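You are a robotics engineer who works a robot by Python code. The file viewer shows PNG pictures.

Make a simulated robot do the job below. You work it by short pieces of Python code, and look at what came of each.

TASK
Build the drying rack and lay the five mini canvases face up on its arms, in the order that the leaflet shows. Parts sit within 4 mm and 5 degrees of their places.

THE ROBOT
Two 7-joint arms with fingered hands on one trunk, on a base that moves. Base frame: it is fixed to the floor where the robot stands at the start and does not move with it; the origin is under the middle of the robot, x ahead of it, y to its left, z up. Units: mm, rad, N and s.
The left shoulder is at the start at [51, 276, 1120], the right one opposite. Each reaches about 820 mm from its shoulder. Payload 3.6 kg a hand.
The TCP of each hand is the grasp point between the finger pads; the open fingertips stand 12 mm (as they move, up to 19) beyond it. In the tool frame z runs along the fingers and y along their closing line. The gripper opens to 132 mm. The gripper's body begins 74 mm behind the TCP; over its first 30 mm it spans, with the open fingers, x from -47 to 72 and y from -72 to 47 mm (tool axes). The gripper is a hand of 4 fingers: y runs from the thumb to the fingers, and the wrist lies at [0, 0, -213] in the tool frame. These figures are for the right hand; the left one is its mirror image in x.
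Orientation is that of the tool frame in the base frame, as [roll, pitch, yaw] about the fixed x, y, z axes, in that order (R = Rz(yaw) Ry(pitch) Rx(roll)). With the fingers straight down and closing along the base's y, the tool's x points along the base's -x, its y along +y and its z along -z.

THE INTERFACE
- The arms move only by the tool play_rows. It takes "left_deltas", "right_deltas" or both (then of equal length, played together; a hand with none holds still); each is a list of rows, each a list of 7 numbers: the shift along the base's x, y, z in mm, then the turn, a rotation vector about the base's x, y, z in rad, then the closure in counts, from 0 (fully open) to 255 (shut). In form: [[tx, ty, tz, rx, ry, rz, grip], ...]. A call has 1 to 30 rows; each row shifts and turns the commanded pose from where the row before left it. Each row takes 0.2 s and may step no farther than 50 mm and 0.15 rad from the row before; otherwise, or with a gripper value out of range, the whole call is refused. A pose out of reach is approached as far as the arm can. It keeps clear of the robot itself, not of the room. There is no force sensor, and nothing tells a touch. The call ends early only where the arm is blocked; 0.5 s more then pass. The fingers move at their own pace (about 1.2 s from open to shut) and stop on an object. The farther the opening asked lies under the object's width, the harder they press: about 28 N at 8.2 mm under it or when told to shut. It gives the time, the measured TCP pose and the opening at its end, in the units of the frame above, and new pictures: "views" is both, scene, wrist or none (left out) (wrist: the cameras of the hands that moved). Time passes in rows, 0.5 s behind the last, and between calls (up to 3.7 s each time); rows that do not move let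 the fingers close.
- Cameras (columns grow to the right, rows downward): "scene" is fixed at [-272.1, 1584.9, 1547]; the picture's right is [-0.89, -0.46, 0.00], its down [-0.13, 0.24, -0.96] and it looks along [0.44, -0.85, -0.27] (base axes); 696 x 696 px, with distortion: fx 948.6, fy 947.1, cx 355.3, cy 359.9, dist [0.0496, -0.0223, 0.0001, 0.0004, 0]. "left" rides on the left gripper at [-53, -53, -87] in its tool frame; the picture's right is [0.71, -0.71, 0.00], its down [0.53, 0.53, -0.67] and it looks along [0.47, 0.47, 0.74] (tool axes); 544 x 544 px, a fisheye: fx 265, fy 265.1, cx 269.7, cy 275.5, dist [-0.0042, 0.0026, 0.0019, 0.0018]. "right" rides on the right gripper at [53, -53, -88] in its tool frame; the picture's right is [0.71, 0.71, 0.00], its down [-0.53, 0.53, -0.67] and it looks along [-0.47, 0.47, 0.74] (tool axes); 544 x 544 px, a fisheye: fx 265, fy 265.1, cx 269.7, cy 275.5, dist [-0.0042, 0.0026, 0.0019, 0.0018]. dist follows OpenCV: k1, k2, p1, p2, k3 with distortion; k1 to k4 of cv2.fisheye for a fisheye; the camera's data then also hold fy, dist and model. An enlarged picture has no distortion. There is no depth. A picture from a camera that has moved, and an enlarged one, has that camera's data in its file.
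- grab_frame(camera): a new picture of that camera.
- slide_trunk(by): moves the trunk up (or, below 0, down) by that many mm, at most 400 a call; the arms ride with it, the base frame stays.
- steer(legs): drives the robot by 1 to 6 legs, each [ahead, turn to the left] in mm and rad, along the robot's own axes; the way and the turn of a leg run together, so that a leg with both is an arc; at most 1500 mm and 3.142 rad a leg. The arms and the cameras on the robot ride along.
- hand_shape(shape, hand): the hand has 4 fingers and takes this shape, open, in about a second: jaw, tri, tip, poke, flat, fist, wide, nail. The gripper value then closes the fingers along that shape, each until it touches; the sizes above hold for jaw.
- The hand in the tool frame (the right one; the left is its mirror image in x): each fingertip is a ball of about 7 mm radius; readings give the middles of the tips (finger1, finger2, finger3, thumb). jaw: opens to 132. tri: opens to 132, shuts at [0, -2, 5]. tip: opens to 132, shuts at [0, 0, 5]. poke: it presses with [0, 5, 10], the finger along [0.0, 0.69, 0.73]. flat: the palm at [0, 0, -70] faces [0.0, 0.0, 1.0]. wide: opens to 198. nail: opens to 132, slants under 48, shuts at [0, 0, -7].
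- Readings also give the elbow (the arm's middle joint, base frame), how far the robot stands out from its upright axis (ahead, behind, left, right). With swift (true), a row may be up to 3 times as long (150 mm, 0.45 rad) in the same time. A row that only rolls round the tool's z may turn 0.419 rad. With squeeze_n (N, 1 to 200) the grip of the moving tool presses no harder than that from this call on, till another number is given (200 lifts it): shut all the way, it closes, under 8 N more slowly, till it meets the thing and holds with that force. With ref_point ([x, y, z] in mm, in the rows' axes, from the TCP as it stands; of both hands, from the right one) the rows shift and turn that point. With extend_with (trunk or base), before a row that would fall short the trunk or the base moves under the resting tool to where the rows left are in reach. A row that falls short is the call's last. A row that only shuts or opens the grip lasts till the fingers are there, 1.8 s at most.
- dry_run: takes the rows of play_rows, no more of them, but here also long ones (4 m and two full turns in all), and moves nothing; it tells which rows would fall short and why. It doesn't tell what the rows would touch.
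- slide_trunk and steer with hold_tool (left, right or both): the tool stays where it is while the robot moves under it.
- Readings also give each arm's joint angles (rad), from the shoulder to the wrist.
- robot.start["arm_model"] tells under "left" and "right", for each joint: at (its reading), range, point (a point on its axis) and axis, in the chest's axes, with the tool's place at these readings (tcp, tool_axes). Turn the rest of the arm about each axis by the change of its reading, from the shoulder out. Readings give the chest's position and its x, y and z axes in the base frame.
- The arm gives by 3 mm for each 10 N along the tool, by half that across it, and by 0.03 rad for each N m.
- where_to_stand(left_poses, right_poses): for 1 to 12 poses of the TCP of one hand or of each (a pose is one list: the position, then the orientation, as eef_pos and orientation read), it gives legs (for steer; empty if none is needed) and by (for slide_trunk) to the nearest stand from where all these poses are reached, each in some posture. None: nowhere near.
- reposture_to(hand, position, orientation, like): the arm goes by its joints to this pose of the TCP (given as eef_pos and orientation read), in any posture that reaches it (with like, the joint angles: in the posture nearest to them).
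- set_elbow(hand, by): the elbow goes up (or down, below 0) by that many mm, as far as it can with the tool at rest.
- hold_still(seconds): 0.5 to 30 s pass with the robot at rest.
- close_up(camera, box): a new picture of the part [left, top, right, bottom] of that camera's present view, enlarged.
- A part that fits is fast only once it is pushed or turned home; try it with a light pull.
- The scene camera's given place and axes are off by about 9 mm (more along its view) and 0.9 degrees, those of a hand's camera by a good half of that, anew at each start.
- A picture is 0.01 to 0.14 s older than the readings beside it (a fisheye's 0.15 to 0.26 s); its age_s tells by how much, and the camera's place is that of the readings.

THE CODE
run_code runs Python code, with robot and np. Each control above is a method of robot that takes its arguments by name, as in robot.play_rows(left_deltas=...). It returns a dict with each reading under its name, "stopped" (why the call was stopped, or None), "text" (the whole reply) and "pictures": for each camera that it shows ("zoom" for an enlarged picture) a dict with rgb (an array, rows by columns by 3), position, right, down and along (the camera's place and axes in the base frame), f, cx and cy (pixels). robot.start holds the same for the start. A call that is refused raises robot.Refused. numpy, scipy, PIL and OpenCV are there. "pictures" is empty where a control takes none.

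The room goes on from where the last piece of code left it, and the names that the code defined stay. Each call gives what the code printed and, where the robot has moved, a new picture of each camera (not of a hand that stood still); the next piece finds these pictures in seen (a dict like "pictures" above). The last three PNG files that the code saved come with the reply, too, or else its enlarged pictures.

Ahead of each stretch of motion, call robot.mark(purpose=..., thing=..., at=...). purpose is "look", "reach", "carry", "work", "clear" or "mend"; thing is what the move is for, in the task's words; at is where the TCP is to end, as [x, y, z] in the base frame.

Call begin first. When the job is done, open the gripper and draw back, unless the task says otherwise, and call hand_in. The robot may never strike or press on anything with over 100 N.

Request:
begin()

```text
The code runs in /workdir/runs/start0.
clock: 0.0
left_eef_pos: [418.8, 7.0, 1040.3]
left_orientation: [3.141, -0.002, -3.141]
left_gripper_width: 132.0
left_shape: jaw
left_fingertips: [[-72.7, -1.1, 4.7], [-0.5, 73.1, 5.0], [72.9, 0.8, 5.3], [0.2, -73.8, 5.7]]
left_joint angles: [1.77, 0.473, -1.073, 1.522, -1.388, 1.799, -0.113]
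left_elbow: [356.7, 282.2, 1185.4]
right_eef_pos: [311.1, -323.2, 1155.0]
right_orientation: [3.142, -0.001, 3.141]
right_gripper_width: 131.8
right_shape: jaw
right_fingertips: [[72.0, 0.8, 5.0], [0.4, 72.3, 5.3], [-71.8, -0.3, 4.8], [0.0, -73.0, 4.4]]
right_joint angles: [1.682, 1.529, -0.799, 2.047, -0.913, 2.011, 2.688]
right_elbow: [180.9, -542.2, 1231.1]
trunk travel left (down, up): [-375.0, 301.0]
robot x, y, heading: [-0.6, 0.7, 0.0]
stands out: [500.0, 253.0, 355.0, 607.0]
chest position: [11.0, 0.4, 1097.4]
chest axes: [[0.9987, 0.0, -0.0501], [0.0, 1.0, 0.0], [0.0501, 0.0, 0.9987]]
at 0 s; pictures: scene, right, left
```

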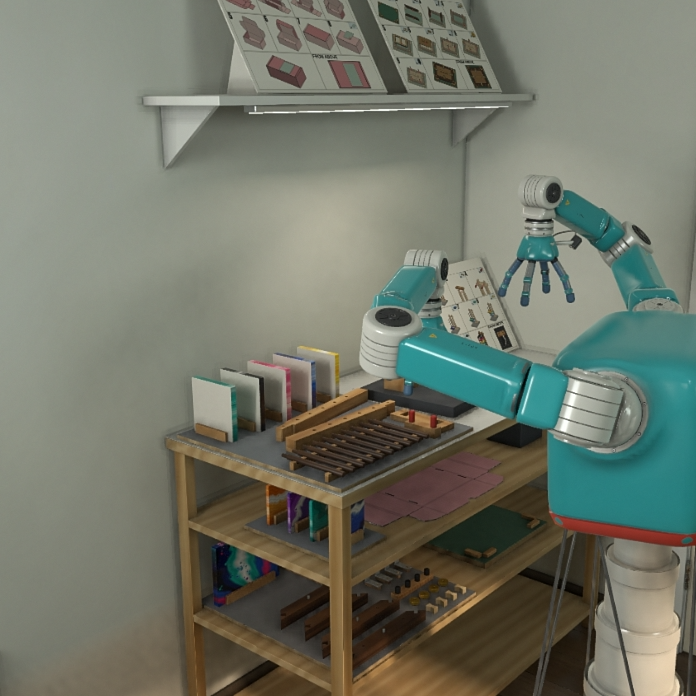

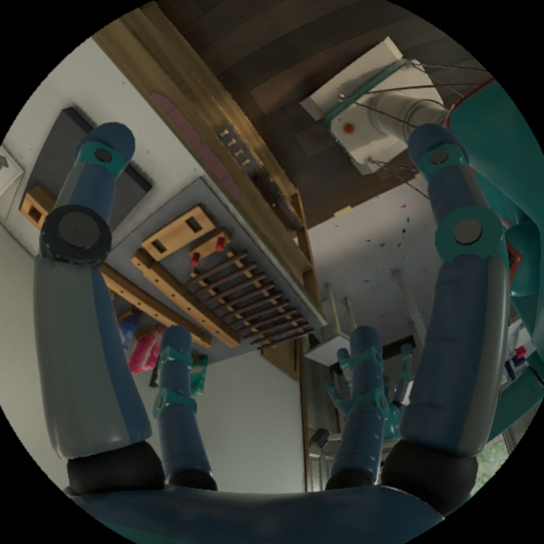

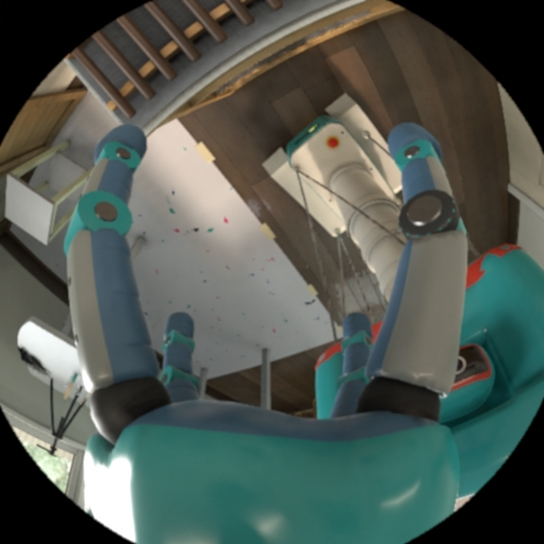

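```python
import numpy as np, json
from PIL import Image
print(robot.start.keys())
for k,v in robot.start.items():
    if k not in ('pictures','text'): print(k, v)
for c,p in robot.start['pictures'].items():
    print(c,{k:v for k,v in p.items() if k!='rgb'})
def zoom(cam,box,name):
    r=robot.close_up(camera=cam,box=box)
    p=r['pictures']['zoom']
    Image.fromarray(p['rgb']).save(name)
    print(name,p['rgb'].shape,{k:v for k,v in p.items() if k!='rgb'})
    return p
z1=zoom('scene',[420,245,540,365],'z1.png')
z2=zoom('scene',[160,300,500,520],'z2.png')
z3=zoom('scene',[210,0,520,130],'z3.png')
```

```text
dict_keys(['stopped', 'text', 'clock', 'left_eef_pos', 'left_orientation', 'left_gripper_width', 'left_shape', 'left_fingertips', 'left_joint angles', 'left_elbow', 'right_eef_pos', 'right_orientation', 'right_gripper_width', 'right_shape', 'right_fingertips', 'right_joint angles', 'right_elbow', 'trunk travel left (down, up)', 'robot x, y, heading', 'stands out', 'chest position', 'chest axes', 'pictures', 'arm_model'])
stopped None
clock 0.0
left_eef_pos [418.8, 7.0, 1040.3]
left_orientation [3.141, -0.002, -3.141]
left_gripper_width 132.0
left_shape jaw
left_fingertips [[-72.7, -1.1, 4.7], [-0.5, 73.1, 5.0], [72.9, 0.8, 5.3], [0.2, -73.8, 5.7]]
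left_joint angles [1.77, 0.473, -1.073, 1.522, -1.388, 1.799, -0.113]
left_elbow [356.7, 282.2, 1185.4]
right_eef_pos [311.1, -323.2, 1155.0]
right_orientation [3.142, -0.001, 3.141]
right_gripper_width 131.8
right_shape jaw
right_fingertips [[72.0, 0.8, 5.0], [0.4, 72.3, 5.3], [-71.8, -0.3, 4.8], [0.0, -73.0, 4.4]]
right_joint angles [1.682, 1.529, -0.799, 2.047, -0.913, 2.011, 2.688]
right_elbow [180.9, -542.2, 1231.1]
trunk travel left (down, up) [-375.0, 301.0]
robot x, y, heading [-0.6, 0.7, 0.0]
stands out [500.0, 253.0, 355.0, 607.0]
chest position [11.0, 0.4, 1097.4]
chest axes [[0.9987, 0.0, -0.0501], [0.0, 1.0, 0.0], [0.0501, 0.0, 0.9987]]
arm_model {'left': {'at': [1.76959, 0.47229, -1.07303, 1.52228, -1.38666, 1.79874, -0.11414], 'range': [[-1.15192, 2.96706], [-0.40143, 2.56563], [-2.56563, 2.56563], [0.03491, 2.51327], [-2.86234, 2.86234], [-2.00713, 2.00713], [-3.00197, 3.00197]], 'point': [[19.0, 214.6, 1.5], [38.7, 275.5, 24.5], [129.0, 285.5, 46.7], [341.5, 280.3, 105.0], [378.7, 195.6, 132.9], [398.3, 6.1, 178.1], [401.0, 6.1, 123.2]], 'axis': [[0.0003, -0.9554, -0.2955], [-0.1983, -0.2897, 0.9364], [-0.9656, -0.1063, -0.2374], [0.2546, -0.1997, -0.9462], [-0.0999, 0.9678, -0.2311], [0.9922, 0.1143, 0.0494], [-0.0497, 0.0, 0.9988]], 'slides': [False, False, False, False, False, False, False], 'tcp': [408.9, 6.1, -34.5], 'tool_axes': [[-0.9988, -0.0003, -0.0497], [-0.0003, 1.0, 0.0], [0.0497, 0.0, -0.9988]]}, 'right': {'at': [1.6818, 1.52856, -0.79901, 2.04692, -0.91281, 2.01114, 2.68763], 'range': [[-1.15192, 2.96706], [-0.40143, 2.56563], [-2.56563, 2.56563], [0.03491, 2.51327], [-2.86234, 2.86234], [-2.00713, 2.00713], [-3.00197, 3.00197]], 'point': [[19.0, -214.5, 1.5], [38.9, -276.0, 22.8], [70.1, -359.2, 52.2], [160.2, -540.0, 140.2], [211.3, -482.0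, 198.2], [284.6, -322.7, 285.4], [287.4, -322.7, 230.5]], 'axis': [[-0.0003, -0.9553, 0.2956], [0.1115, -0.2937, -0.9494], [0.3333, -0.8889, 0.3142], [-0.7328, -0.0346, 0.6795], [0.3745, 0.8134, 0.4452], [-0.8976, 0.4384, -0.0459], [0.0507, -0.0008, -0.9987]], 'slides': [False, False, False, False, False, False, False], 'tcp': [295.4, -322.8, 72.8], 'tool_axes': [[-0.9987, -0.0001, -0.0507], [-0.0001, 1.0, -0.0008], [0.0507, -0.0008, -0.9987]]}}
scene {'position': array([-272.1, 1584.9, 1547. ]), 'right': array([-0.8873, -0.4611,  0.    ]), 'down': array([-0.1264,  0.2432, -0.9617]), 'along': array([ 0.4435, -0.8533, -0.2741]), 'f': 948.6, 'cx': 355.3, 'cy': 359.9, 'fy': 947.1, 'dist': array([ 0.0496, -0.0223,  0.0001,  0.0004,  0.    ]), 'model': 'radial', 'age_s': 0.044}
right {'position': array([ 257. , -377.4, 1241.5]), 'right': array([-7.077e-01,  7.066e-01, -2.000e-04]), 'down': array([0.5262, 0.5272, 0.6671]), 'along': array([ 0.4715,  0.472 , -0.7449]), 'f': 265.0, 'cx': 269.7, 'cy': 275.5, 'fy': 265.1, 'dist': array([-0.0042,  0.0026,  0.0019,  0.0018]), 'model': 'fisheye', 'age_s': 0.252}
left {'position': array([ 472.3,  -45.9, 1127.9]), 'right': array([-7.071e-01, -7.071e-01,  2.000e-04]), 'down': array([-0.5258,  0.526 ,  0.6684]), 'along': array([-0.4728,  0.4725, -0.7438]), 'f': 265.0, 'cx': 269.7, 'cy': 275.5, 'fy': 265.1, 'dist': array([-0.0042,  0.0026,  0.0019,  0.0018]), 'model': 'fisheye', 'age_s': 0.159}
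z1.png (696, 696, 3) {'position': array([-272.1, 1584.9, 1547. ]), 'right': array([-0.8873, -0.4611,  0.    ]), 'down': array([-0.1264,  0.2432, -0.9617]), 'along': array([ 0.4435, -0.8533, -0.2741]), 'f': 5498.4, 'cx': -373.6, 'cy': 666.3, 'age_s': 0.044}
z2.png (696, 696, 3) {'position': array([-272.1, 1584.9, 1547. ]), 'right': array([-0.8873, -0.4611,  0.    ]), 'down': array([-0.1264,  0.2432, -0.9617]), 'along': array([ 0.4435, -0.8533, -0.2741]), 'f': 1945.4, 'cx': 399.7, 'cy': 245.2, 'age_s': 0.044}
z3.png (696, 696, 3) {'position': array([-272.1, 1584.9, 1547. ]), 'right': array([-0.8873, -0.4611,  0.    ]), 'down': array([-0.1264,  0.2432, -0.9617]), 'along': array([ 0.4435, -0.8533, -0.2741]), 'f': 2138.4, 'cx': 326.3, 'cy': 809.3, 'age_s': 0.044}
at 0 s; pictures: z1.png, z2.png, z3.png
```

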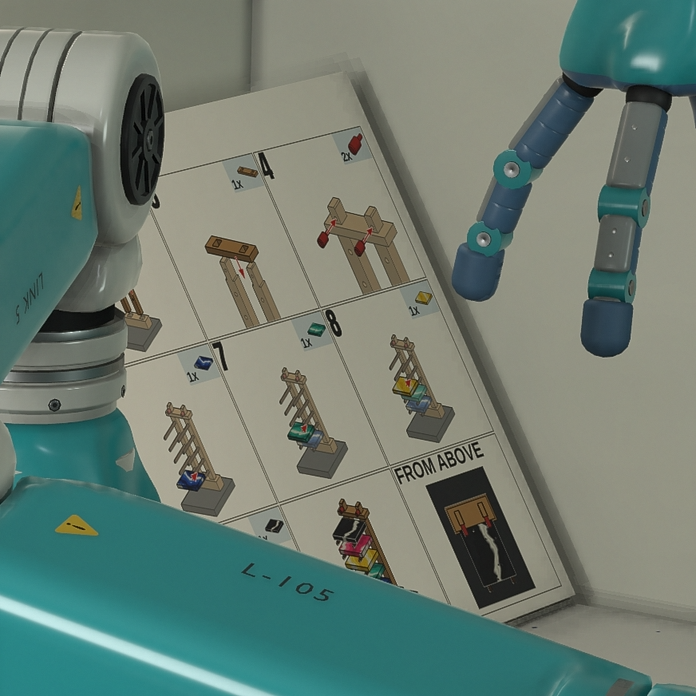

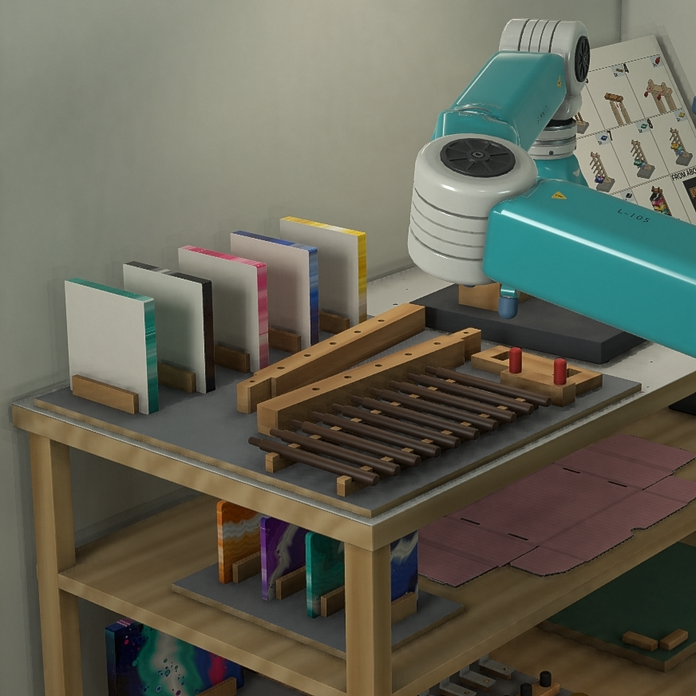

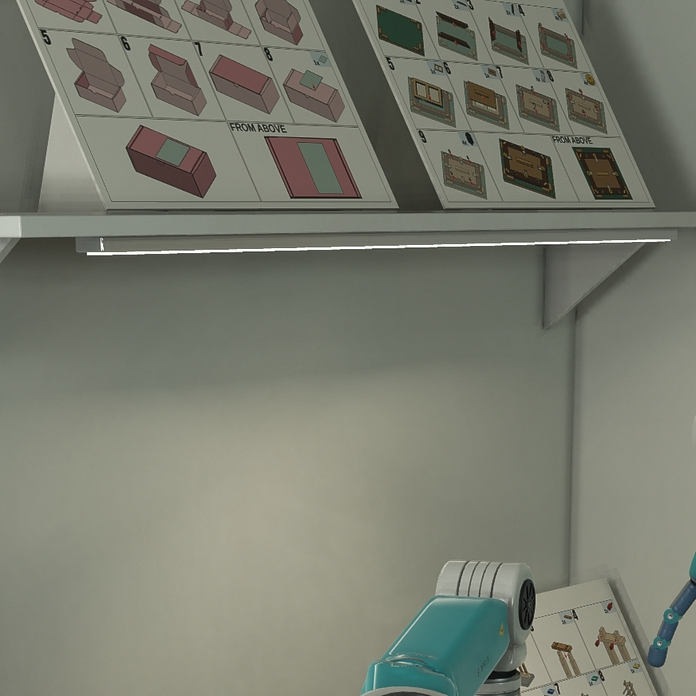

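```python
z4=zoom('scene',[270,380,390,500],'z4.png')
z5=zoom('scene',[350,350,480,480],'z5.png')
z6=zoom('right',[0,130,330,400],'z6.png')
```

```text
z4.png (696, 696, 3) {'position': array([-272.1, 1584.9, 1547. ]), 'right': array([-0.8873, -0.4611,  0.    ]), 'down': array([-0.1264,  0.2432, -0.9617]), 'along': array([ 0.4435, -0.8533, -0.2741]), 'f': 5498.4, 'cx': 494.4, 'cy': -116.6, 'age_s': 0.044}
z5.png (696, 696, 3) {'position': array([-272.1, 1584.9, 1547. ]), 'right': array([-0.8873, -0.4611,  0.    ]), 'down': array([-0.1264,  0.2432, -0.9617]), 'along': array([ 0.4435, -0.8533, -0.2741]), 'f': 5077.0, 'cx': 28.6, 'cy': 52.8, 'age_s': 0.044}
z6.png (544, 544, 3) {'position': array([ 257. , -377.4, 1241.5]), 'right': array([-7.077e-01,  7.066e-01, -2.000e-04]), 'down': array([0.5262, 0.5272, 0.6671]), 'along': array([ 0.4715,  0.472 , -0.7449]), 'f': 181.6, 'cx': 389.2, 'cy': 389.2, 'age_s': 0.252}
at 0 s; pictures: z4.png, z5.png, z6.png
```

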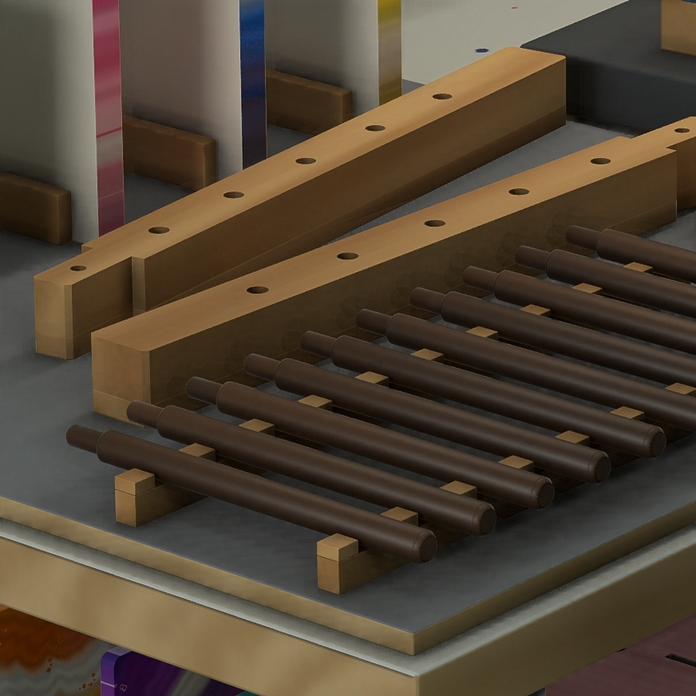

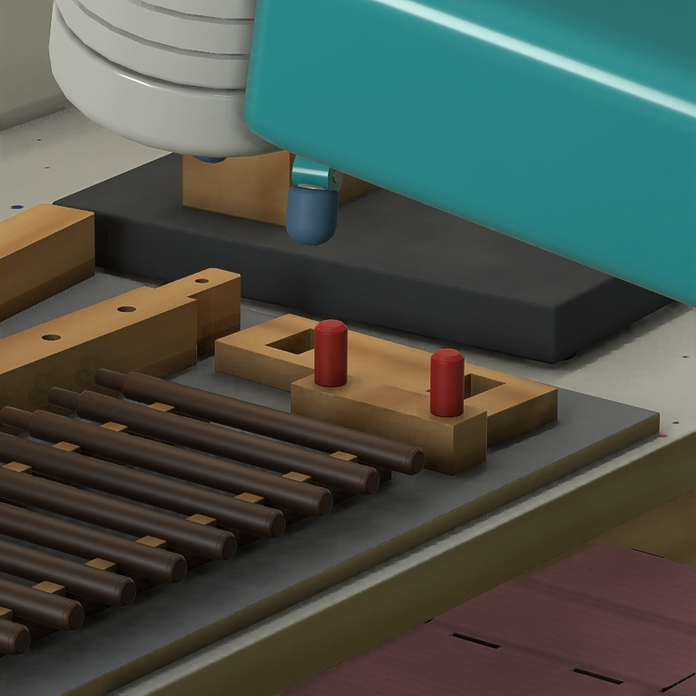

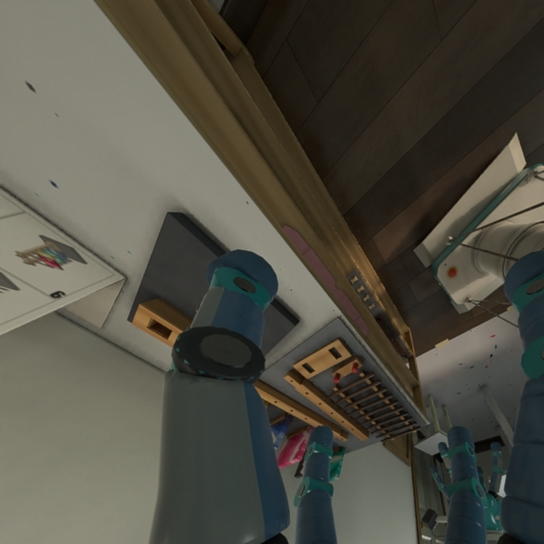

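```python
import cv2
from scipy.spatial.transform import Rotation as Rot
def Rcam(p): 
    R=np.array([p['right'],p['down'],p['along']],float).T
    u,s,vt=np.linalg.svd(R); return u@vt
def ray(p,uv):
    u,v=uv
    fy=p.get('fy',p['f']); 
    x=(u-p['cx'])/p['f']; y=(v-p['cy'])/fy
    m=p.get('model')
    if m=='fisheye':
        k=p['dist']; td=np.hypot(x,y); t=td
        for _ in range(20):
            t=td/(1+k[0]*t**2+k[1]*t**4+k[2]*t**6+k[3]*t**8)
        d=np.array([np.sin(t)*x/max(td,1e-9),np.sin(t)*y/max(td,1e-9),np.cos(t)])
    elif m=='radial':
        K=np.array([[p['f'],0,p['cx']],[0,fy,p['cy']],[0,0,1.]])
        q=cv2.undistortPoints(np.array([[[u,v]]],float),K,np.array(p['dist'],float))[0,0]
        d=np.array([q[0],q[1],1.])
    else: d=np.array([x,y,1.])
    d=Rcam(p)@d
    return np.array(p['position'],float), d/np.linalg.norm(d)
def proj(p,X):
    X=np.atleast_2d(np.array(X,float))
    c=(X-np.array(p['position']))@Rcam(p)
    fy=p.get('fy',p['f']); m=p.get('model')
    if m=='fisheye':
        k=p['dist']; r=np.hypot(c[:,0],c[:,1]); t=np.arctan2(r,c[:,2])
        td=t*(1+k[0]*t**2+k[1]*t**4+k[2]*t**6+k[3]*t**8)
        x=td*c[:,0]/np.maximum(r,1e-9); y=td*c[:,1]/np.maximum(r,1e-9)
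    else:
        x=c[:,0]/c[:,2]; y=c[:,1]/c[:,2]
        if m=='radial':
            k1,k2,p1,p2,k3=p['dist']; r2=x*x+y*y; s=1+k1*r2+k2*r2**2+k3*r2**3
            x,y=x*s+2*p1*x*y+p2*(r2+2*x*x), y*s+p1*(r2+2*y*y)+2*p2*x*y
    return np.c_[x*p['f']+p['cx'],y*fy+p['cy']]
def onz(p,uv,z):
    o,d=ray(p,uv); return o+d*(z-o[2])/d[2]
def tri(*obs):
    A=np.zeros((3,3)); b=np.zeros(3); rs=[]
    for p,uv in obs:
        o,d=ray(p,uv); M=np.eye(3)-np.outer(d,d); A+=M; b+=M@o; rs.append((o,M))
    X=np.linalg.solve(A,b)
    return X,[round(float(np.linalg.norm(M@(X-o))),2) for o,M in rs]
np.set_printoptions(precision=2,suppress=True,linewidth=160)
S0=robot.start['pictures']
z7=zoom('right',[125,195,245,315],'z7.png')
z8=zoom('right',[180,230,330,380],'z8.png')
z9=zoom('left',[60,0,260,200],'z9.png')
```

```text
z7.png (544, 544, 3) {'position': array([ 257. , -377.4, 1241.5]), 'right': array([-0.71,  0.71, -0.  ]), 'down': array([0.53, 0.53, 0.67]), 'along': array([ 0.47,  0.47, -0.74]), 'f': 1011.9, 'cx': 638.5, 'cy': 364.5, 'age_s': 0.252}
z8.png (544, 544, 3) {'position': array([ 257. , -377.4, 1241.5]), 'right': array([-0.71,  0.71, -0.  ]), 'down': array([0.53, 0.53, 0.67]), 'along': array([ 0.47,  0.47, -0.74]), 'f': 880.2, 'cx': 328.0, 'cy': 160.0, 'age_s': 0.252}
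z9.png (544, 544, 3) {'position': array([ 472.3,  -45.9, 1127.9]), 'right': array([-0.71, -0.71,  0.  ]), 'down': array([-0.53,  0.53,  0.67]), 'along': array([-0.47,  0.47, -0.74]), 'f': 258.2, 'cx': 553.5, 'cy': 553.5, 'age_s': 0.159}
at 0 s; pictures: z7.png, z8.png, z9.png
```

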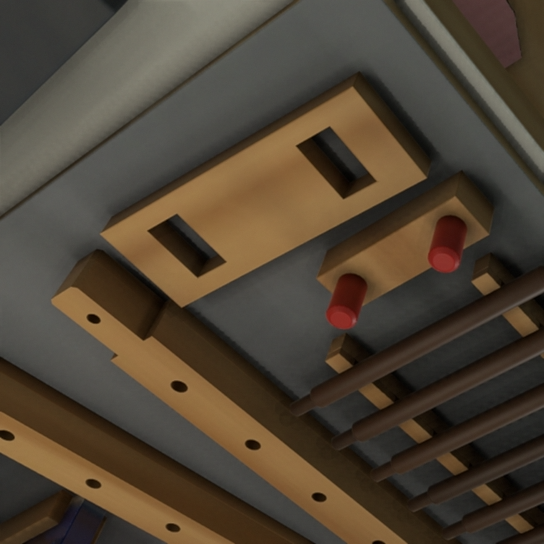

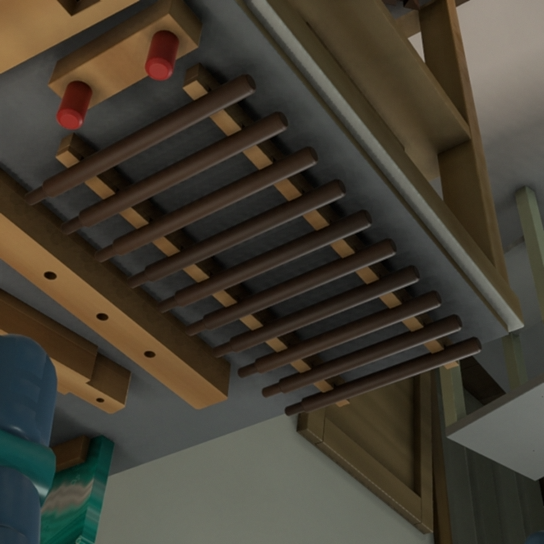

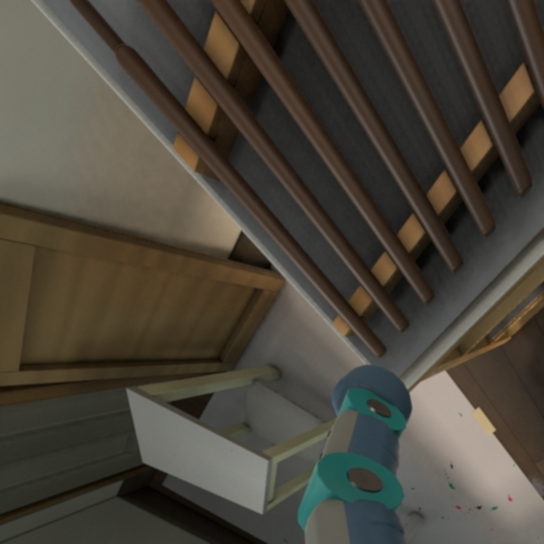

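```python
F={
'pegA top':[(z5,(331,324)),(z7,(342,317))],
'pegB top':[(z5,(447,353)),(z7,(445,260))],
'post1 pinhole':[(z5,(202,281)),(z7,(93,318))],
'post1 h5':[(z5,(126,309)),(z7,(179,386))],
'post1 h4':[(z5,(51,338)),(z7,(252,444))],
'post1 h3':[(z4,(435,223)),(z7,(319,497)),(z8,(50,275))],
'post1 h2':[(z4,(347,256)),(z8,(102,317))],
'post1 h1':[(z4,(257,290)),(z8,(150,354))],
'post2 pinhole':[(z4,(78,268)),(z8,(100,400))],
'post2 h1':[(z4,(442,96)),(z7,(7,435))],
'post2 h2':[(z4,(375,128)),(z7,(93,483))],
'post2 h3':[(z4,(305,161)),(z7,(173,528))],
'arm0 butt':[(z4,(427,547)),(z8,(478,345)),(z9,(380,353))],
'arm0 tip':[(z4,(70,434)),(z8,(287,411))],
'arm9 butt':[(z5,(417,461)),(z8,(252,83))],
'arm9 tip':[(z5,(97,377)),(z8,(29,198))],
'cap c1':[(z5,(557,388)),(z7,(354,84))],
'cap c2':[(z5,(291,313)),(z7,(101,233))],
'cap c3':[(z5,(216,342)),(z7,(183,307))],
}
for k,o in F.items(): print(k,*tri(*o))
```

```text
pegA top [ 557.37 -264.32  862.57] [14.57, 14.57]
pegB top [ 498.57 -249.87  861.86] [13.46, 13.46]
post1 pinhole [ 656.16 -345.15  845.2 ] [16.69, 16.69]
post1 h5 [ 667.52 -293.05  846.13] [16.53, 16.53]
post1 h4 [ 678.63 -243.58  846.51] [16.65, 16.65]
post1 h3 [ 692.75 -193.53  851.81] [22.03, 11.08, 10.96]
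post1 h2 [ 700.64 -144.13  848.17] [16.61, 16.61]
post1 h1 [711.45 -94.68 848.53] [16.33, 16.33]
post2 pinhole [784.31 -86.45 848.9 ] [16.95, 16.95]
post2 h1 [ 763.85 -340.76  847.06] [17.56, 17.56]
post2 h2 [ 768.13 -290.51  847.24] [17.53, 17.53]
post2 h3 [ 772.15 -239.35  847.85] [17.52, 17.52]
arm0 butt [554.04  77.6  838.34] [19.67, 10.24, 11.89]
arm0 tip [710.59  39.26 837.06] [15.31, 15.31]
arm9 butt [ 488.84 -196.93  833.22] [13.35, 13.35]
arm9 tip [ 653.19 -237.18  833.63] [15.56, 15.56]
cap c1 [ 477.91 -323.    824.99] [12.39, 12.39]
cap c2 [ 622.11 -364.95  828.33] [16.07, 16.07]
cap c3 [ 635.14 -314.9   828.61] [16.41, 16.41]
at 0 s; pictures: none, as the robot has not moved
```

```python
def zoom(cam,box,name=None):
    r=robot.close_up(camera=cam,box=[float(b) for b in box])
    p=r['pictures']['zoom']; p['cam']=cam
    if name: Image.fromarray(p['rgb']).save(name)
    return p
za=zoom('scene',[480,195,600,315],'za.png')
zb=zoom('right',[0,90,160,250],'zb.png')
zc=zoom('scene',[180,335,350,455],'zc.png')
for p in (za,zb,zc): print({k:v for k,v in p.items() if k!='rgb'})
```

```text
{'position': array([-272.1, 1584.9, 1547. ]), 'right': array([-0.89, -0.46,  0.  ]), 'down': array([-0.13,  0.24, -0.96]), 'along': array([ 0.44, -0.85, -0.27]), 'f': 5502.2, 'cx': -720.0, 'cy': 955.8, 'age_s': 0.044, 'cam': 'scene'}
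{'position': array([ 257. , -377.4, 1241.5]), 'right': array([-0.71,  0.71, -0.  ]), 'down': array([0.53, 0.53, 0.67]), 'along': array([ 0.47,  0.47, -0.74]), 'f': 266.4, 'cx': 571.1, 'cy': 571.1, 'age_s': 0.252, 'cam': 'right'}
{'position': array([-272.1, 1584.9, 1547. ]), 'right': array([-0.89, -0.46,  0.  ]), 'down': array([-0.13,  0.24, -0.96]), 'along': array([ 0.44, -0.85, -0.27]), 'f': 3889.7, 'cx': 717.5, 'cy': 203.8, 'age_s': 0.044, 'cam': 'scene'}
at 0 s; pictures: za.png, zb.png, zc.png
```

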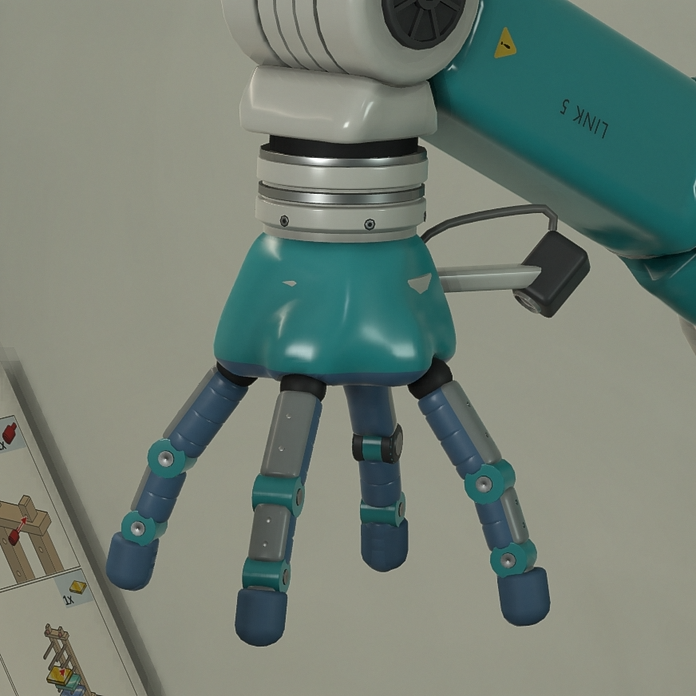

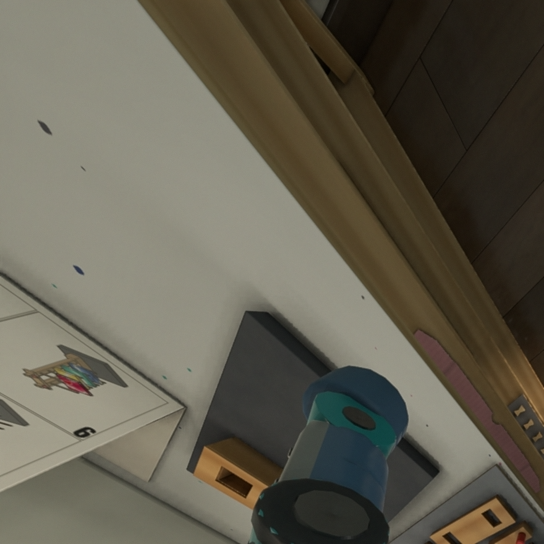

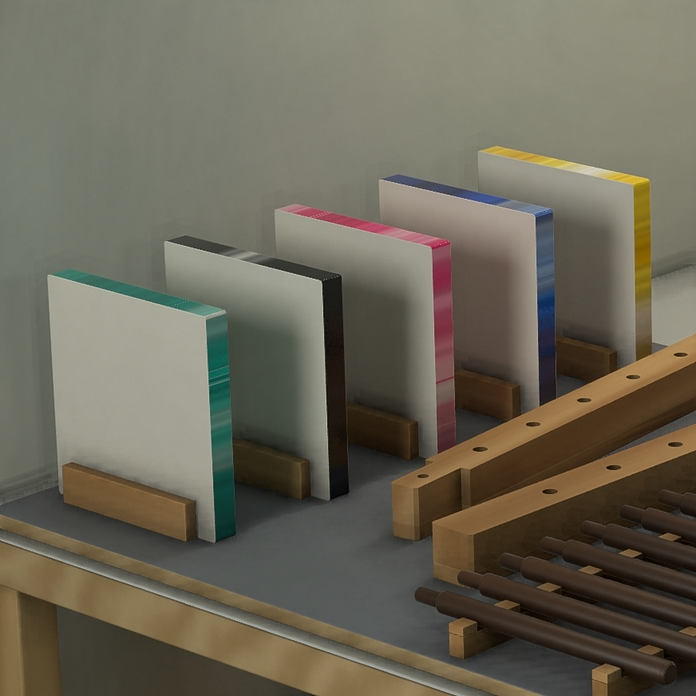

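```python
from scipy.optimize import least_squares
for p in (z1,z2,z3,z4,z5): p['cam']='scene'
for p in (z6,z7,z8): p['cam']='right'
z9['cam']='left'
for c in S0: S0[c]['cam']=c
zr=[zoom('right',b) for b in ([63,100,153,190],[392,100,482,190],[132,300,222,390],[320,300,410,390])]
zl=[zoom('left',b) for b in ([76,100,166,190],[369,100,459,190],[135,290,225,380],[312,290,402,380])]
def Rtool(o): return Rot.from_euler('xyz',o).as_matrix()
def tips(r,h):
    return np.array(r[h+'_eef_pos'])+np.array(r[h+'_fingertips'])@Rtool(r[h+'_orientation']).T
from PIL import ImageDraw
def draw(p,pts=(),segs=(),col=(255,0,0),img=None,r=3):
    im=img if img is not None else Image.fromarray(p['rgb'].copy())
    d=ImageDraw.Draw(im)
    if len(pts):
        for u,v in proj(p,pts):
            d.line([u-r,v,u+r,v],fill=col); d.line([u,v-r,u,v+r],fill=col)
    for a,b in segs:
        t=np.linspace(0,1,12)[:,None]
        P=np.array(a)*(1-t)+np.array(b)*t
        if np.all((P-p['position'])@np.array(p['along'])>1):
            d.line([tuple(q) for q in proj(p,P)],fill=col)
    return im
def grid(ims,n):
    w=max(i.size[0] for i in ims); h=max(i.size[1] for i in ims)
    G=Image.new('RGB',(w*n,h*((len(ims)+n-1)//n)))
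    for k,i in enumerate(ims): G.paste(i,((k%n)*w,(k//n)*h))
    return G
grid([draw(p,tips(robot.start,'right'),r=8) for p in zr],2).save('a.png')
grid([draw(p,tips(robot.start,'left'),r=8) for p in zl],2).save('b.png')
print(proj(za,tips(robot.start,'right')), proj(z5,tips(robot.start,'left')))
```

```text
[[473.84 544.45]
 [217.19 563.04]
 [ 90.98 507.34]
 [339.19 489.62]] [[169.21  84.53]
 [264.67 166.28]
 [544.72 140.93]
 [435.51  63.18]]
at 0 s; pictures: a.png, b.png
```

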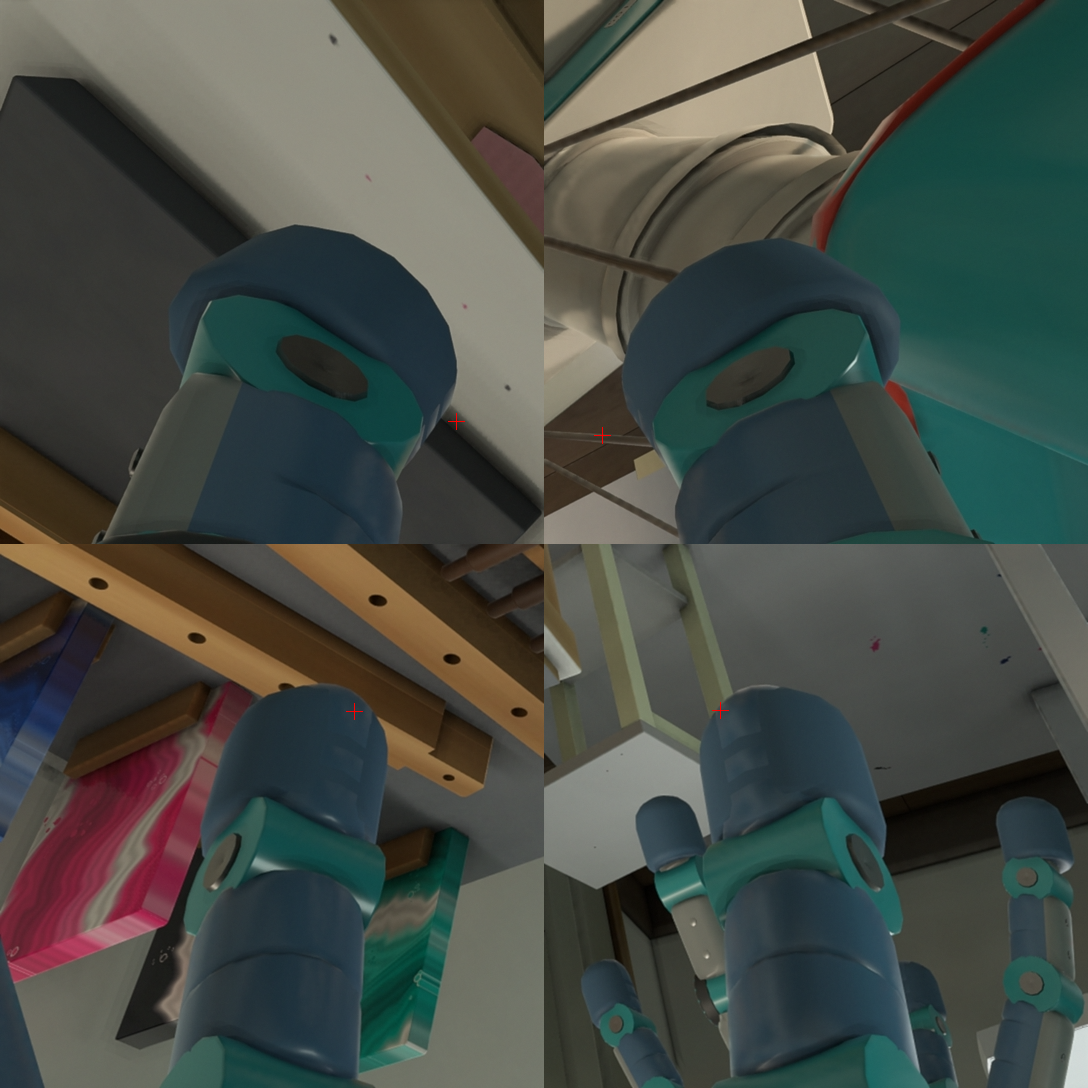

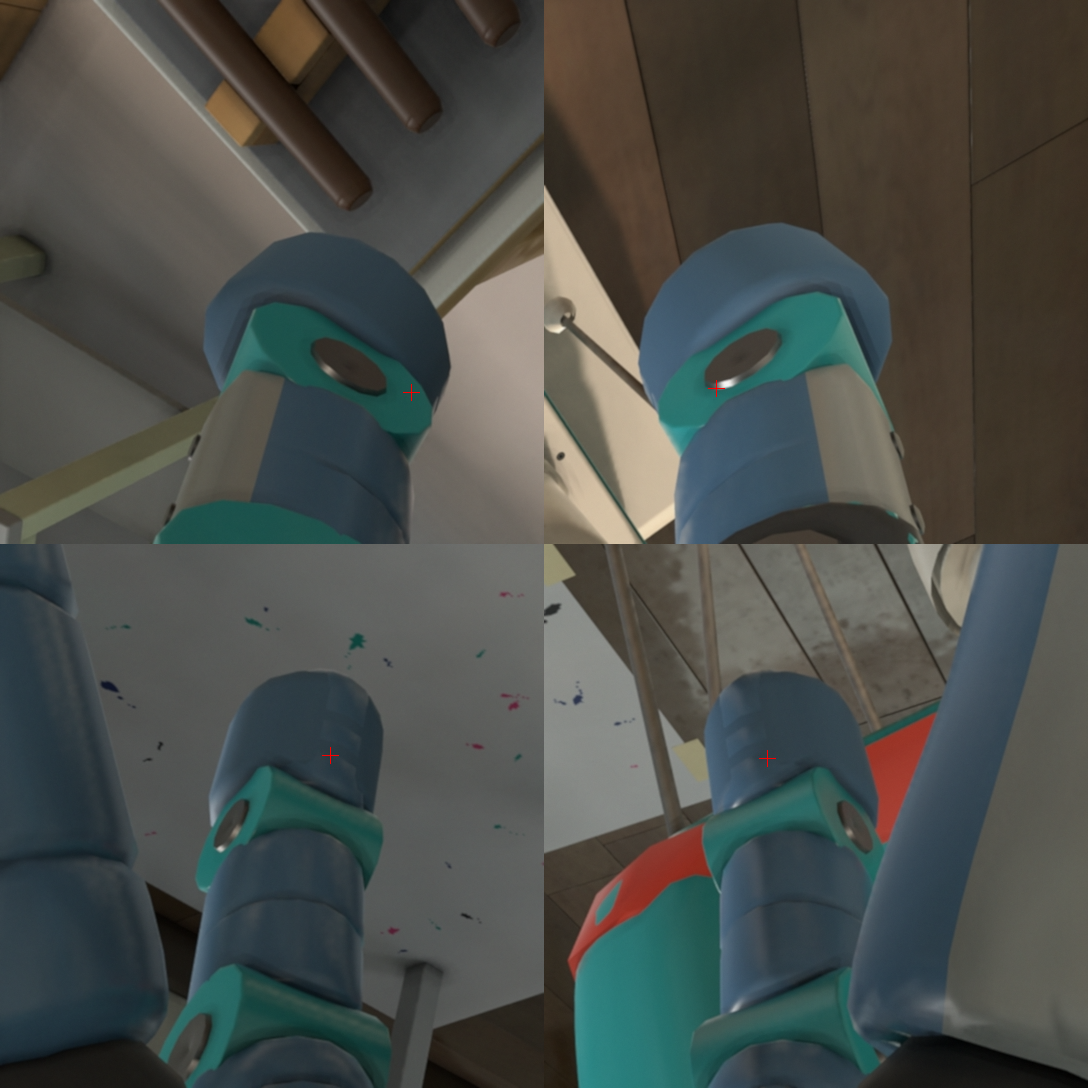

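```python
CAL={'scene':np.zeros(6),'left':np.zeros(6),'right':np.zeros(6)}
def cor(p,cal=None):
    c=(cal or CAL)[p['cam']]
    R=Rcam(p); q=dict(p)
    q['position']=np.array(p['position'])+R@c[:3]
    R2=R@Rot.from_rotvec(c[3:]).as_matrix()
    q['right'],q['down'],q['along']=R2.T
    return q
def vtips(r,h,out=2.5):
    t=np.array(r[h+'_fingertips'],float); n=t[:,:2]/np.linalg.norm(t[:,:2],axis=1)[:,None]
    t[:,:2]+=n*out
    return np.array(r[h+'_eef_pos'])+t@Rtool(r[h+'_orientation']).T
TR=vtips(robot.start,'right'); TL=vtips(robot.start,'left')
print(proj(zr[3],TL)); 
for p in zr: print(proj(p,TR).round())
for p in zl: print(proj(p,TL).round())
```

```text
[[ 47.75 419.92]
 [343.68 421.58]
 [456.22 259.26]
 [102.03 254.95]]
[[1356.  418.]
 [1148.  947.]
 [ 651.  948.]
 [ 435.  405.]]
[[  79.  420.]
 [-121.  928.]
 [-598.  929.]
 [-805.  408.]]
[[1563. -740.]
 [1203.  176.]
 [ 344.  176.]
 [ -30. -761.]]
[[  544.  -732.]
 [  187.   175.]
 [ -663.   176.]
 [-1033.  -753.]]
[[ 388.  374.]
 [ 610.  985.]
 [1155.  986.]
 [1399.  373.]]
[[-844.  371.]
 [-615.  999.]
 [ -54. 1001.]
 [ 197.  370.]]
[[ -43. -773.]
 [ 319.  220.]
 [1204.  222.]
 [1601. -774.]]
[[-1023.  -780.]
 [ -658.   221.]
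 [  235.   223.]
 [  635.  -782.]]
at 0 s; pictures: none, as the robot has not moved
```

```python
KN=[(za,TR[0],(526,607),3),(za,TR[1],(259,627),3),(za,TR[2],(129,571),3),(za,TR[3],(385,551),3),(z5,TL[1],(311,225),3),
 (zr[3],TL[0],(60,437),4),(zr[3],TL[2],(486,276),4),(zr[3],TL[3],(124,273),4),
 (zr[0],TR[3],(330,355),20),(zr[1],TR[0],(205,368),20),(zr[2],TR[2],(308,218),12),(zr[3],TR[1],(236,218),12),
 (zl[0],TL[0],(335,350),20),(zl[1],TL[3],(212,342),20),(zl[2],TL[1],(310,198),12),(zl[3],TL[2],(232,198),12)]
# check assignment
for p,X,uv,s in KN: print(p['cam'],proj(p,X)[0].round(),uv)
F['arm0 butt']=[(z4,(427,547)),(z8,(478,345)),(zl[0],(355,197))]
F['arm1 butt']=[(z4,(485,519)),(z8,(458,323)),(zl[0],(427,120))]
F['arm2 butt']=[(z4,(543,493)),(z8,(437,300)),(zl[0],(502,33))]
F['arm3 butt']=[(z4,(600,467)),(z8,(415,275)),(z9,(454,267))]
F['arm4 butt']=[(z4,(656,441)),(z8,(392,248)),(z9,(487,232))]
F['post2 h4']=[(z4,(233,195))]
del F['post2 h4']
def BA(F,KN,x0=None,sig=2.0):
    names=list(F); cams=['scene','left','right']
    X0=np.array([tri(*[(cor(p),uv) for p,uv in F[n]])[0] for n in names])
    pri={'scene':np.array([9,9,15,.016,.016,.016]),'left':np.array([5,5,7,.009,.009,.009]),'right':np.array([5,5,7,.009,.009,.009])}
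    def res(x):
        cal={c:x[6*i:6*i+6] for i,c in enumerate(cams)}; X=x[18:].reshape(-1,3); r=[]
        for c in cams: r.append(cal[c]/pri[c])
        for n,P in zip(names,X):
            for p,uv in F[n]: r.append((proj(cor(p,cal),P)[0]-uv)/sig)
        for p,P,uv,s in KN: r.append((proj(cor(p,cal),P)[0]-uv)/s)
        return np.concatenate(r)
    x=np.r_[np.concatenate([CAL[c] for c in cams]),X0.ravel()]
    s=least_squares(res,x,loss='soft_l1',x_scale='jac')
    for i,c in enumerate(cams): CAL[c]=s.x[6*i:6*i+6]; print(c,CAL[c][:3],np.degrees(CAL[c][3:]))
    print('cost',s.cost,len(s.fun))
    return dict(zip(names,s.x[18:].reshape(-1,3))),s
PT,s=BA(F,KN)
for n in PT: print(n,PT[n],[ (proj(cor(p),PT[n])[0]-uv).round(1) for p,uv in F[n]])
for p,X,uv,sg in KN: print(p['cam'],(proj(cor(p),X)[0]-uv).round())
```

```text
scene [481. 545.] (526, 607)
scene [215. 564.] (259, 627)
scene [ 85. 507.] (129, 571)
scene [341. 488.] (385, 551)
scene [262. 168.] (311, 225)
right [ 48. 420.] (60, 437)
right [456. 259.] (486, 276)
right [102. 255.] (124, 273)
right [435. 405.] (330, 355)
right [ 79. 420.] (205, 368)
right [344. 176.] (308, 218)
right [187. 175.] (236, 218)
left [388. 374.] (335, 350)
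left [197. 370.] (212, 342)
left [319. 220.] (310, 198)
left [235. 223.] (232, 198)
scene [ -8.43  -1.12 -10.57] [ 0.64 -0.29  0.21]
left [1.03 1.87 1.82] [-0.36  0.01  0.13]
right [-1.15 -1.95 14.96] [-0.27 -0.07 -0.24]
cost 10.941568387808001 154
pegA top [ 565.4  -261.25  876.2 ] [array([0.8, 0.8]), array([-0.6,  1.2])]
pegB top [ 506.84 -248.22  876.24] [array([0.9, 0.7]), array([-0.5,  1.1])]
post1 pinhole [ 663.7  -338.93  859.1 ] [array([-0.2, -0.3]), array([ 0.2, -0.3])]
post1 h5 [ 675.9  -288.18  858.95] [array([0., 0.]), array([-0.,  0.])]
post1 h4 [ 687.7  -239.72  858.39] [array([-0.1, -0.2]), array([ 0.1, -0.2])]
post1 h3 [ 698.92 -190.61  858.69] [array([-0.1, -0.1]), array([-0. , -0.2]), array([0.1, 0.1])]
post1 h2 [ 710.86 -141.56  858.46] [array([-0.1, -0.2]), array([ 0.2, -0.3])]
post1 h1 [722.2  -92.47 858.28] [array([0., 0.]), array([-0. ,  0.1])]
post2 pinhole [795.65 -83.24 858.34] [array([-0. , -0.1]), array([ 0.1, -0.1])]
post2 h1 [ 772.96 -334.56  859.47] [array([0.1, 0.1]), array([-0.1,  0.2])]
post2 h2 [ 777.79 -285.2   858.97] [array([-0., -0.]), array([ 0., -0.])]
post2 h3 [ 782.29 -234.78  858.9 ] [array([-0.2, -0.2]), array([ 0.2, -0.4])]
arm0 butt [559.2   75.61 845.87] [array([-0.9, -0.6]), array([-1.1, -0.6]), array([0.5, 0.4])]
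arm0 tip [722.38  40.43 845.77] [array([0.3, 0.4]), array([-0.5,  1.1])]
arm9 butt [ 498.07 -197.16  847.03] [array([0., 0.]), array([-0. ,  0.1])]
arm9 tip [ 662.16 -233.62  846.18] [array([0.5, 0.6]), array([-0.5,  1.1])]
cap c1 [ 485.31 -318.27  842.73] [array([1.1, 0.7]), array([-0.6,  1.1])]
cap c2 [ 628.9  -357.98  843.74] [array([-0.2, -0.3]), array([ 0.2, -0.3])]
cap c3 [ 642.81 -309.61  842.68] [array([-0.6, -0.6]), array([ 0.4, -0.9])]
arm1 butt [552.14  45.4  846.18] [array([1.3, 0.2]), array([ 0. , -0.9]), array([-1.1,  0. ])]
arm2 butt [545.65  15.46 846.43] [array([ 0.2, -0.2]), array([ 0.6, -1.1]), array([-0.4, -0.1])]
arm3 butt [539.31 -14.76 846.74] [array([-1.3, -0.5]), array([ 0.6, -0.6]), array([2.5, 0. ])]
arm4 butt [532.15 -45.02 847.18] [array([-0.9, -0.1]), array([ 1.1, -0.2]), array([ 1.8, -0.4])]
scene [-1. -0.]
scene [ 1. -0.]
scene [ 0. -1.]
scene [-1. -0.]
scene [-0.  1.]
right [-0.  1.]
right [2. 2.]
right [-4. -1.]
right [ 17. -18.]
right [-16.  -7.]
right [ 1. -2.]
right [7. 0.]
left [ 28. -10.]
left [-13.  -9.]
left [-4.  2.]
left [-1.  3.]
at 0 s; pictures: none, as the robot has not moved
```

```python
TH=np.radians(-12.6)
RT=Rot.from_euler('z',TH).as_matrix()   # table axes in base frame
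def T(X): return np.array(X,float)@RT      # base->table
def B(X): return np.array(X,float)@RT.T    # table->base
for n in PT: print(n,T(PT[n]))
C=lambda p:cor(p)
print('tray corner near-left',T(onz(C(z4),(414,633),828.5)),'near-right',T(onz(C(z5),(659,412),828.5)),T(onz(C(z7),(398,-3),828.5)))
print('tray corner nr tri',T(tri((C(z5),(659,412)),(C(zb),(497,465)))[0]))
print('table corner',T(onz(C(z4),(418,678),820)),'far-left',T(onz(C(z2),(11,402),820)))
print('base near-left top',T(tri((C(z5),(553,305)),(C(zb),(431,470)))[0]))
for uv in [(245,311),(186,469)]: print('base corner',T(onz(C(zb),uv,845)))
print('base far-left',T(onz(C(z5),(55,203),845)),T(onz(C(z5),(553,305),845)))
print('socket bottom corners',T(onz(C(z5),(183,206),845)),T(onz(C(z5),(285,224),845)))
for uv in [(205,446),(194,476),(222,467),(215,479),(244,498),(252,484)]: print('sock',T(onz(C(zb),uv,890)))
for uv in [(216,541),(236,535),(329,500),(349,494)]: print('canvas bottom',T(onz(C(zc),uv,830)))
def onplane(p,uv,n,dv):
    o,d=ray(p,uv); n=np.array(n,float); return o+d*(dv-o@n)/(d@n)
g=T(onz(C(zc),(216,541),830))
for uv in [(207,318),(47,276),(57,492)]: print('green',T(onplane(C(zc),uv,RT[:,1],g[1])))
for uv in [(207,318),(227,311),(322,281),(341,275),(433,247),(452,241),(536,215),(553,209),(634,185),(650,179)]: print('ctop',T(onplane(C(zc),uv,RT[:,0],g[0])))
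print('leaflet',T(onz(C(zb),(186,408),820)),T(onz(C(z1),(574,597),820)),T(onz(C(zb),(152,480),820)))
print('wall',T(onz(C(zb),(83,458),820)),T(onz(C(zc),(696,270),820)))
wx=T(onz(C(zb),(83,458),820))[0]
print('shelf',T(onplane(C(S0['scene']),(163,168),RT[:,0],wx)),T(onplane(C(S0['scene']),(143,100),RT[:,0],wx)))
print('robot front', [T(onz(C(S0['left']),uv,100)) for uv in [(325,117),(290,147),(343,93),(263,165)]])
```

```text
pegA top [ 608.78 -131.62  876.2 ]
pegB top [ 548.78 -131.68  876.24]
post1 pinhole [ 721.65 -185.99  859.1 ]
post1 h5 [ 722.48 -133.8   858.95]
post1 h4 [723.44 -83.93 858.39]
post1 h3 [723.67 -33.56 858.69]
post1 h2 [724.62  16.92 858.46]
post1 h1 [724.98  67.3  858.28]
post2 pinhole [794.65  92.34 858.34]
post2 h1 [ 827.33 -157.89  859.47]
post2 h2 [ 821.27 -108.66  858.97]
post2 h3 [814.67 -58.47 858.9 ]
arm0 butt [529.23 195.78 845.87]
arm0 tip [696.17 197.04 845.77]
arm9 butt [529.08 -83.76 847.03]
arm9 tip [697.17 -83.55 846.18]
cap c1 [ 543.05 -204.74  842.73]
cap c2 [ 691.84 -212.17  843.74]
cap c3 [ 694.87 -161.93  842.68]
arm1 butt [528.94 164.75 846.18]
arm2 butt [529.14 134.12 846.43]
arm3 butt [529.54 103.24 846.74]
arm4 butt [529.15  72.15 847.18]
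tray corner near-left [510.69 223.5  828.5 ] near-right [ 515.53 -241.18  828.5 ] [ 508.88 -219.96  828.5 ]
tray corner nr tri [ 513.46 -239.12  829.17]
table corner [498.14 235.99 820.  ] far-left [1029.82  233.7   820.  ]
base near-left top [ 597.05 -286.01  845.47]
base corner [ 617.83 -499.12  845.  ]
base corner [ 892.55 -478.18  845.  ]
base far-left [ 877.78 -270.6   845.  ] [ 605.95 -292.09  845.  ]
socket bottom corners [ 827.62 -305.43  845.  ] [ 772.59 -313.21  845.  ]
sock [ 770.18 -454.79  890.  ]
sock [ 831.19 -449.39  890.  ]
sock [ 785.11 -434.26  890.  ]
sock [ 813.07 -433.27  890.  ]
sock [ 813.91 -401.95  890.  ]
sock [ 780.   -404.43  890.  ]
canvas bottom [863.65 180.68 830.  ]
canvas bottom [862.24 167.48 830.  ]
canvas bottom [863.87  96.49 830.  ]
canvas bottom [862.42  82.52 830.  ]
green [863.49 180.68 954.72]
green [992.16 180.68 953.87]
green [993.3  180.68 828.53]
ctop [863.65 180.54 954.66]
ctop [863.65 166.27 955.17]
ctop [863.65  96.52 955.82]
ctop [863.65  82.15 955.96]
ctop [863.65  10.53 956.03]
ctop [863.65  -4.71 956.17]
ctop [863.65 -74.01 956.5 ]
ctop [863.65 -88.44 957.01]
ctop [ 863.65 -159.04  956.7 ]
ctop [ 863.65 -173.38  957.41]
leaflet [ 817.47 -516.18  820.  ] [ 825.05 -961.64  820.  ] [ 998.49 -512.62  820.  ]
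wall [1038.2  -577.86  820.  ] [1024.44 -401.67  820.  ]
shelf [1038.2   189.54 1413.6 ] [1038.2   230.25 1552.84]
robot front [array([241.49, -43.76, 100.  ]), array([201.5 , 133.51, 100.  ]), array([ 294.7 , -150.73,  100.  ]), array([193.02, 263.38, 100.  ])]
at 0 s; pictures: none, as the robot has not moved
```

```python
zd=zoom('right',[280,20,460,200],'zd.png')
ze=zoom('left',[240,70,420,250],'ze.png')
zf=zoom('scene',[330,400,696,696],'zf.png')
```

```text
at 0 s; pictures: zd.png, ze.png, zf.png
```

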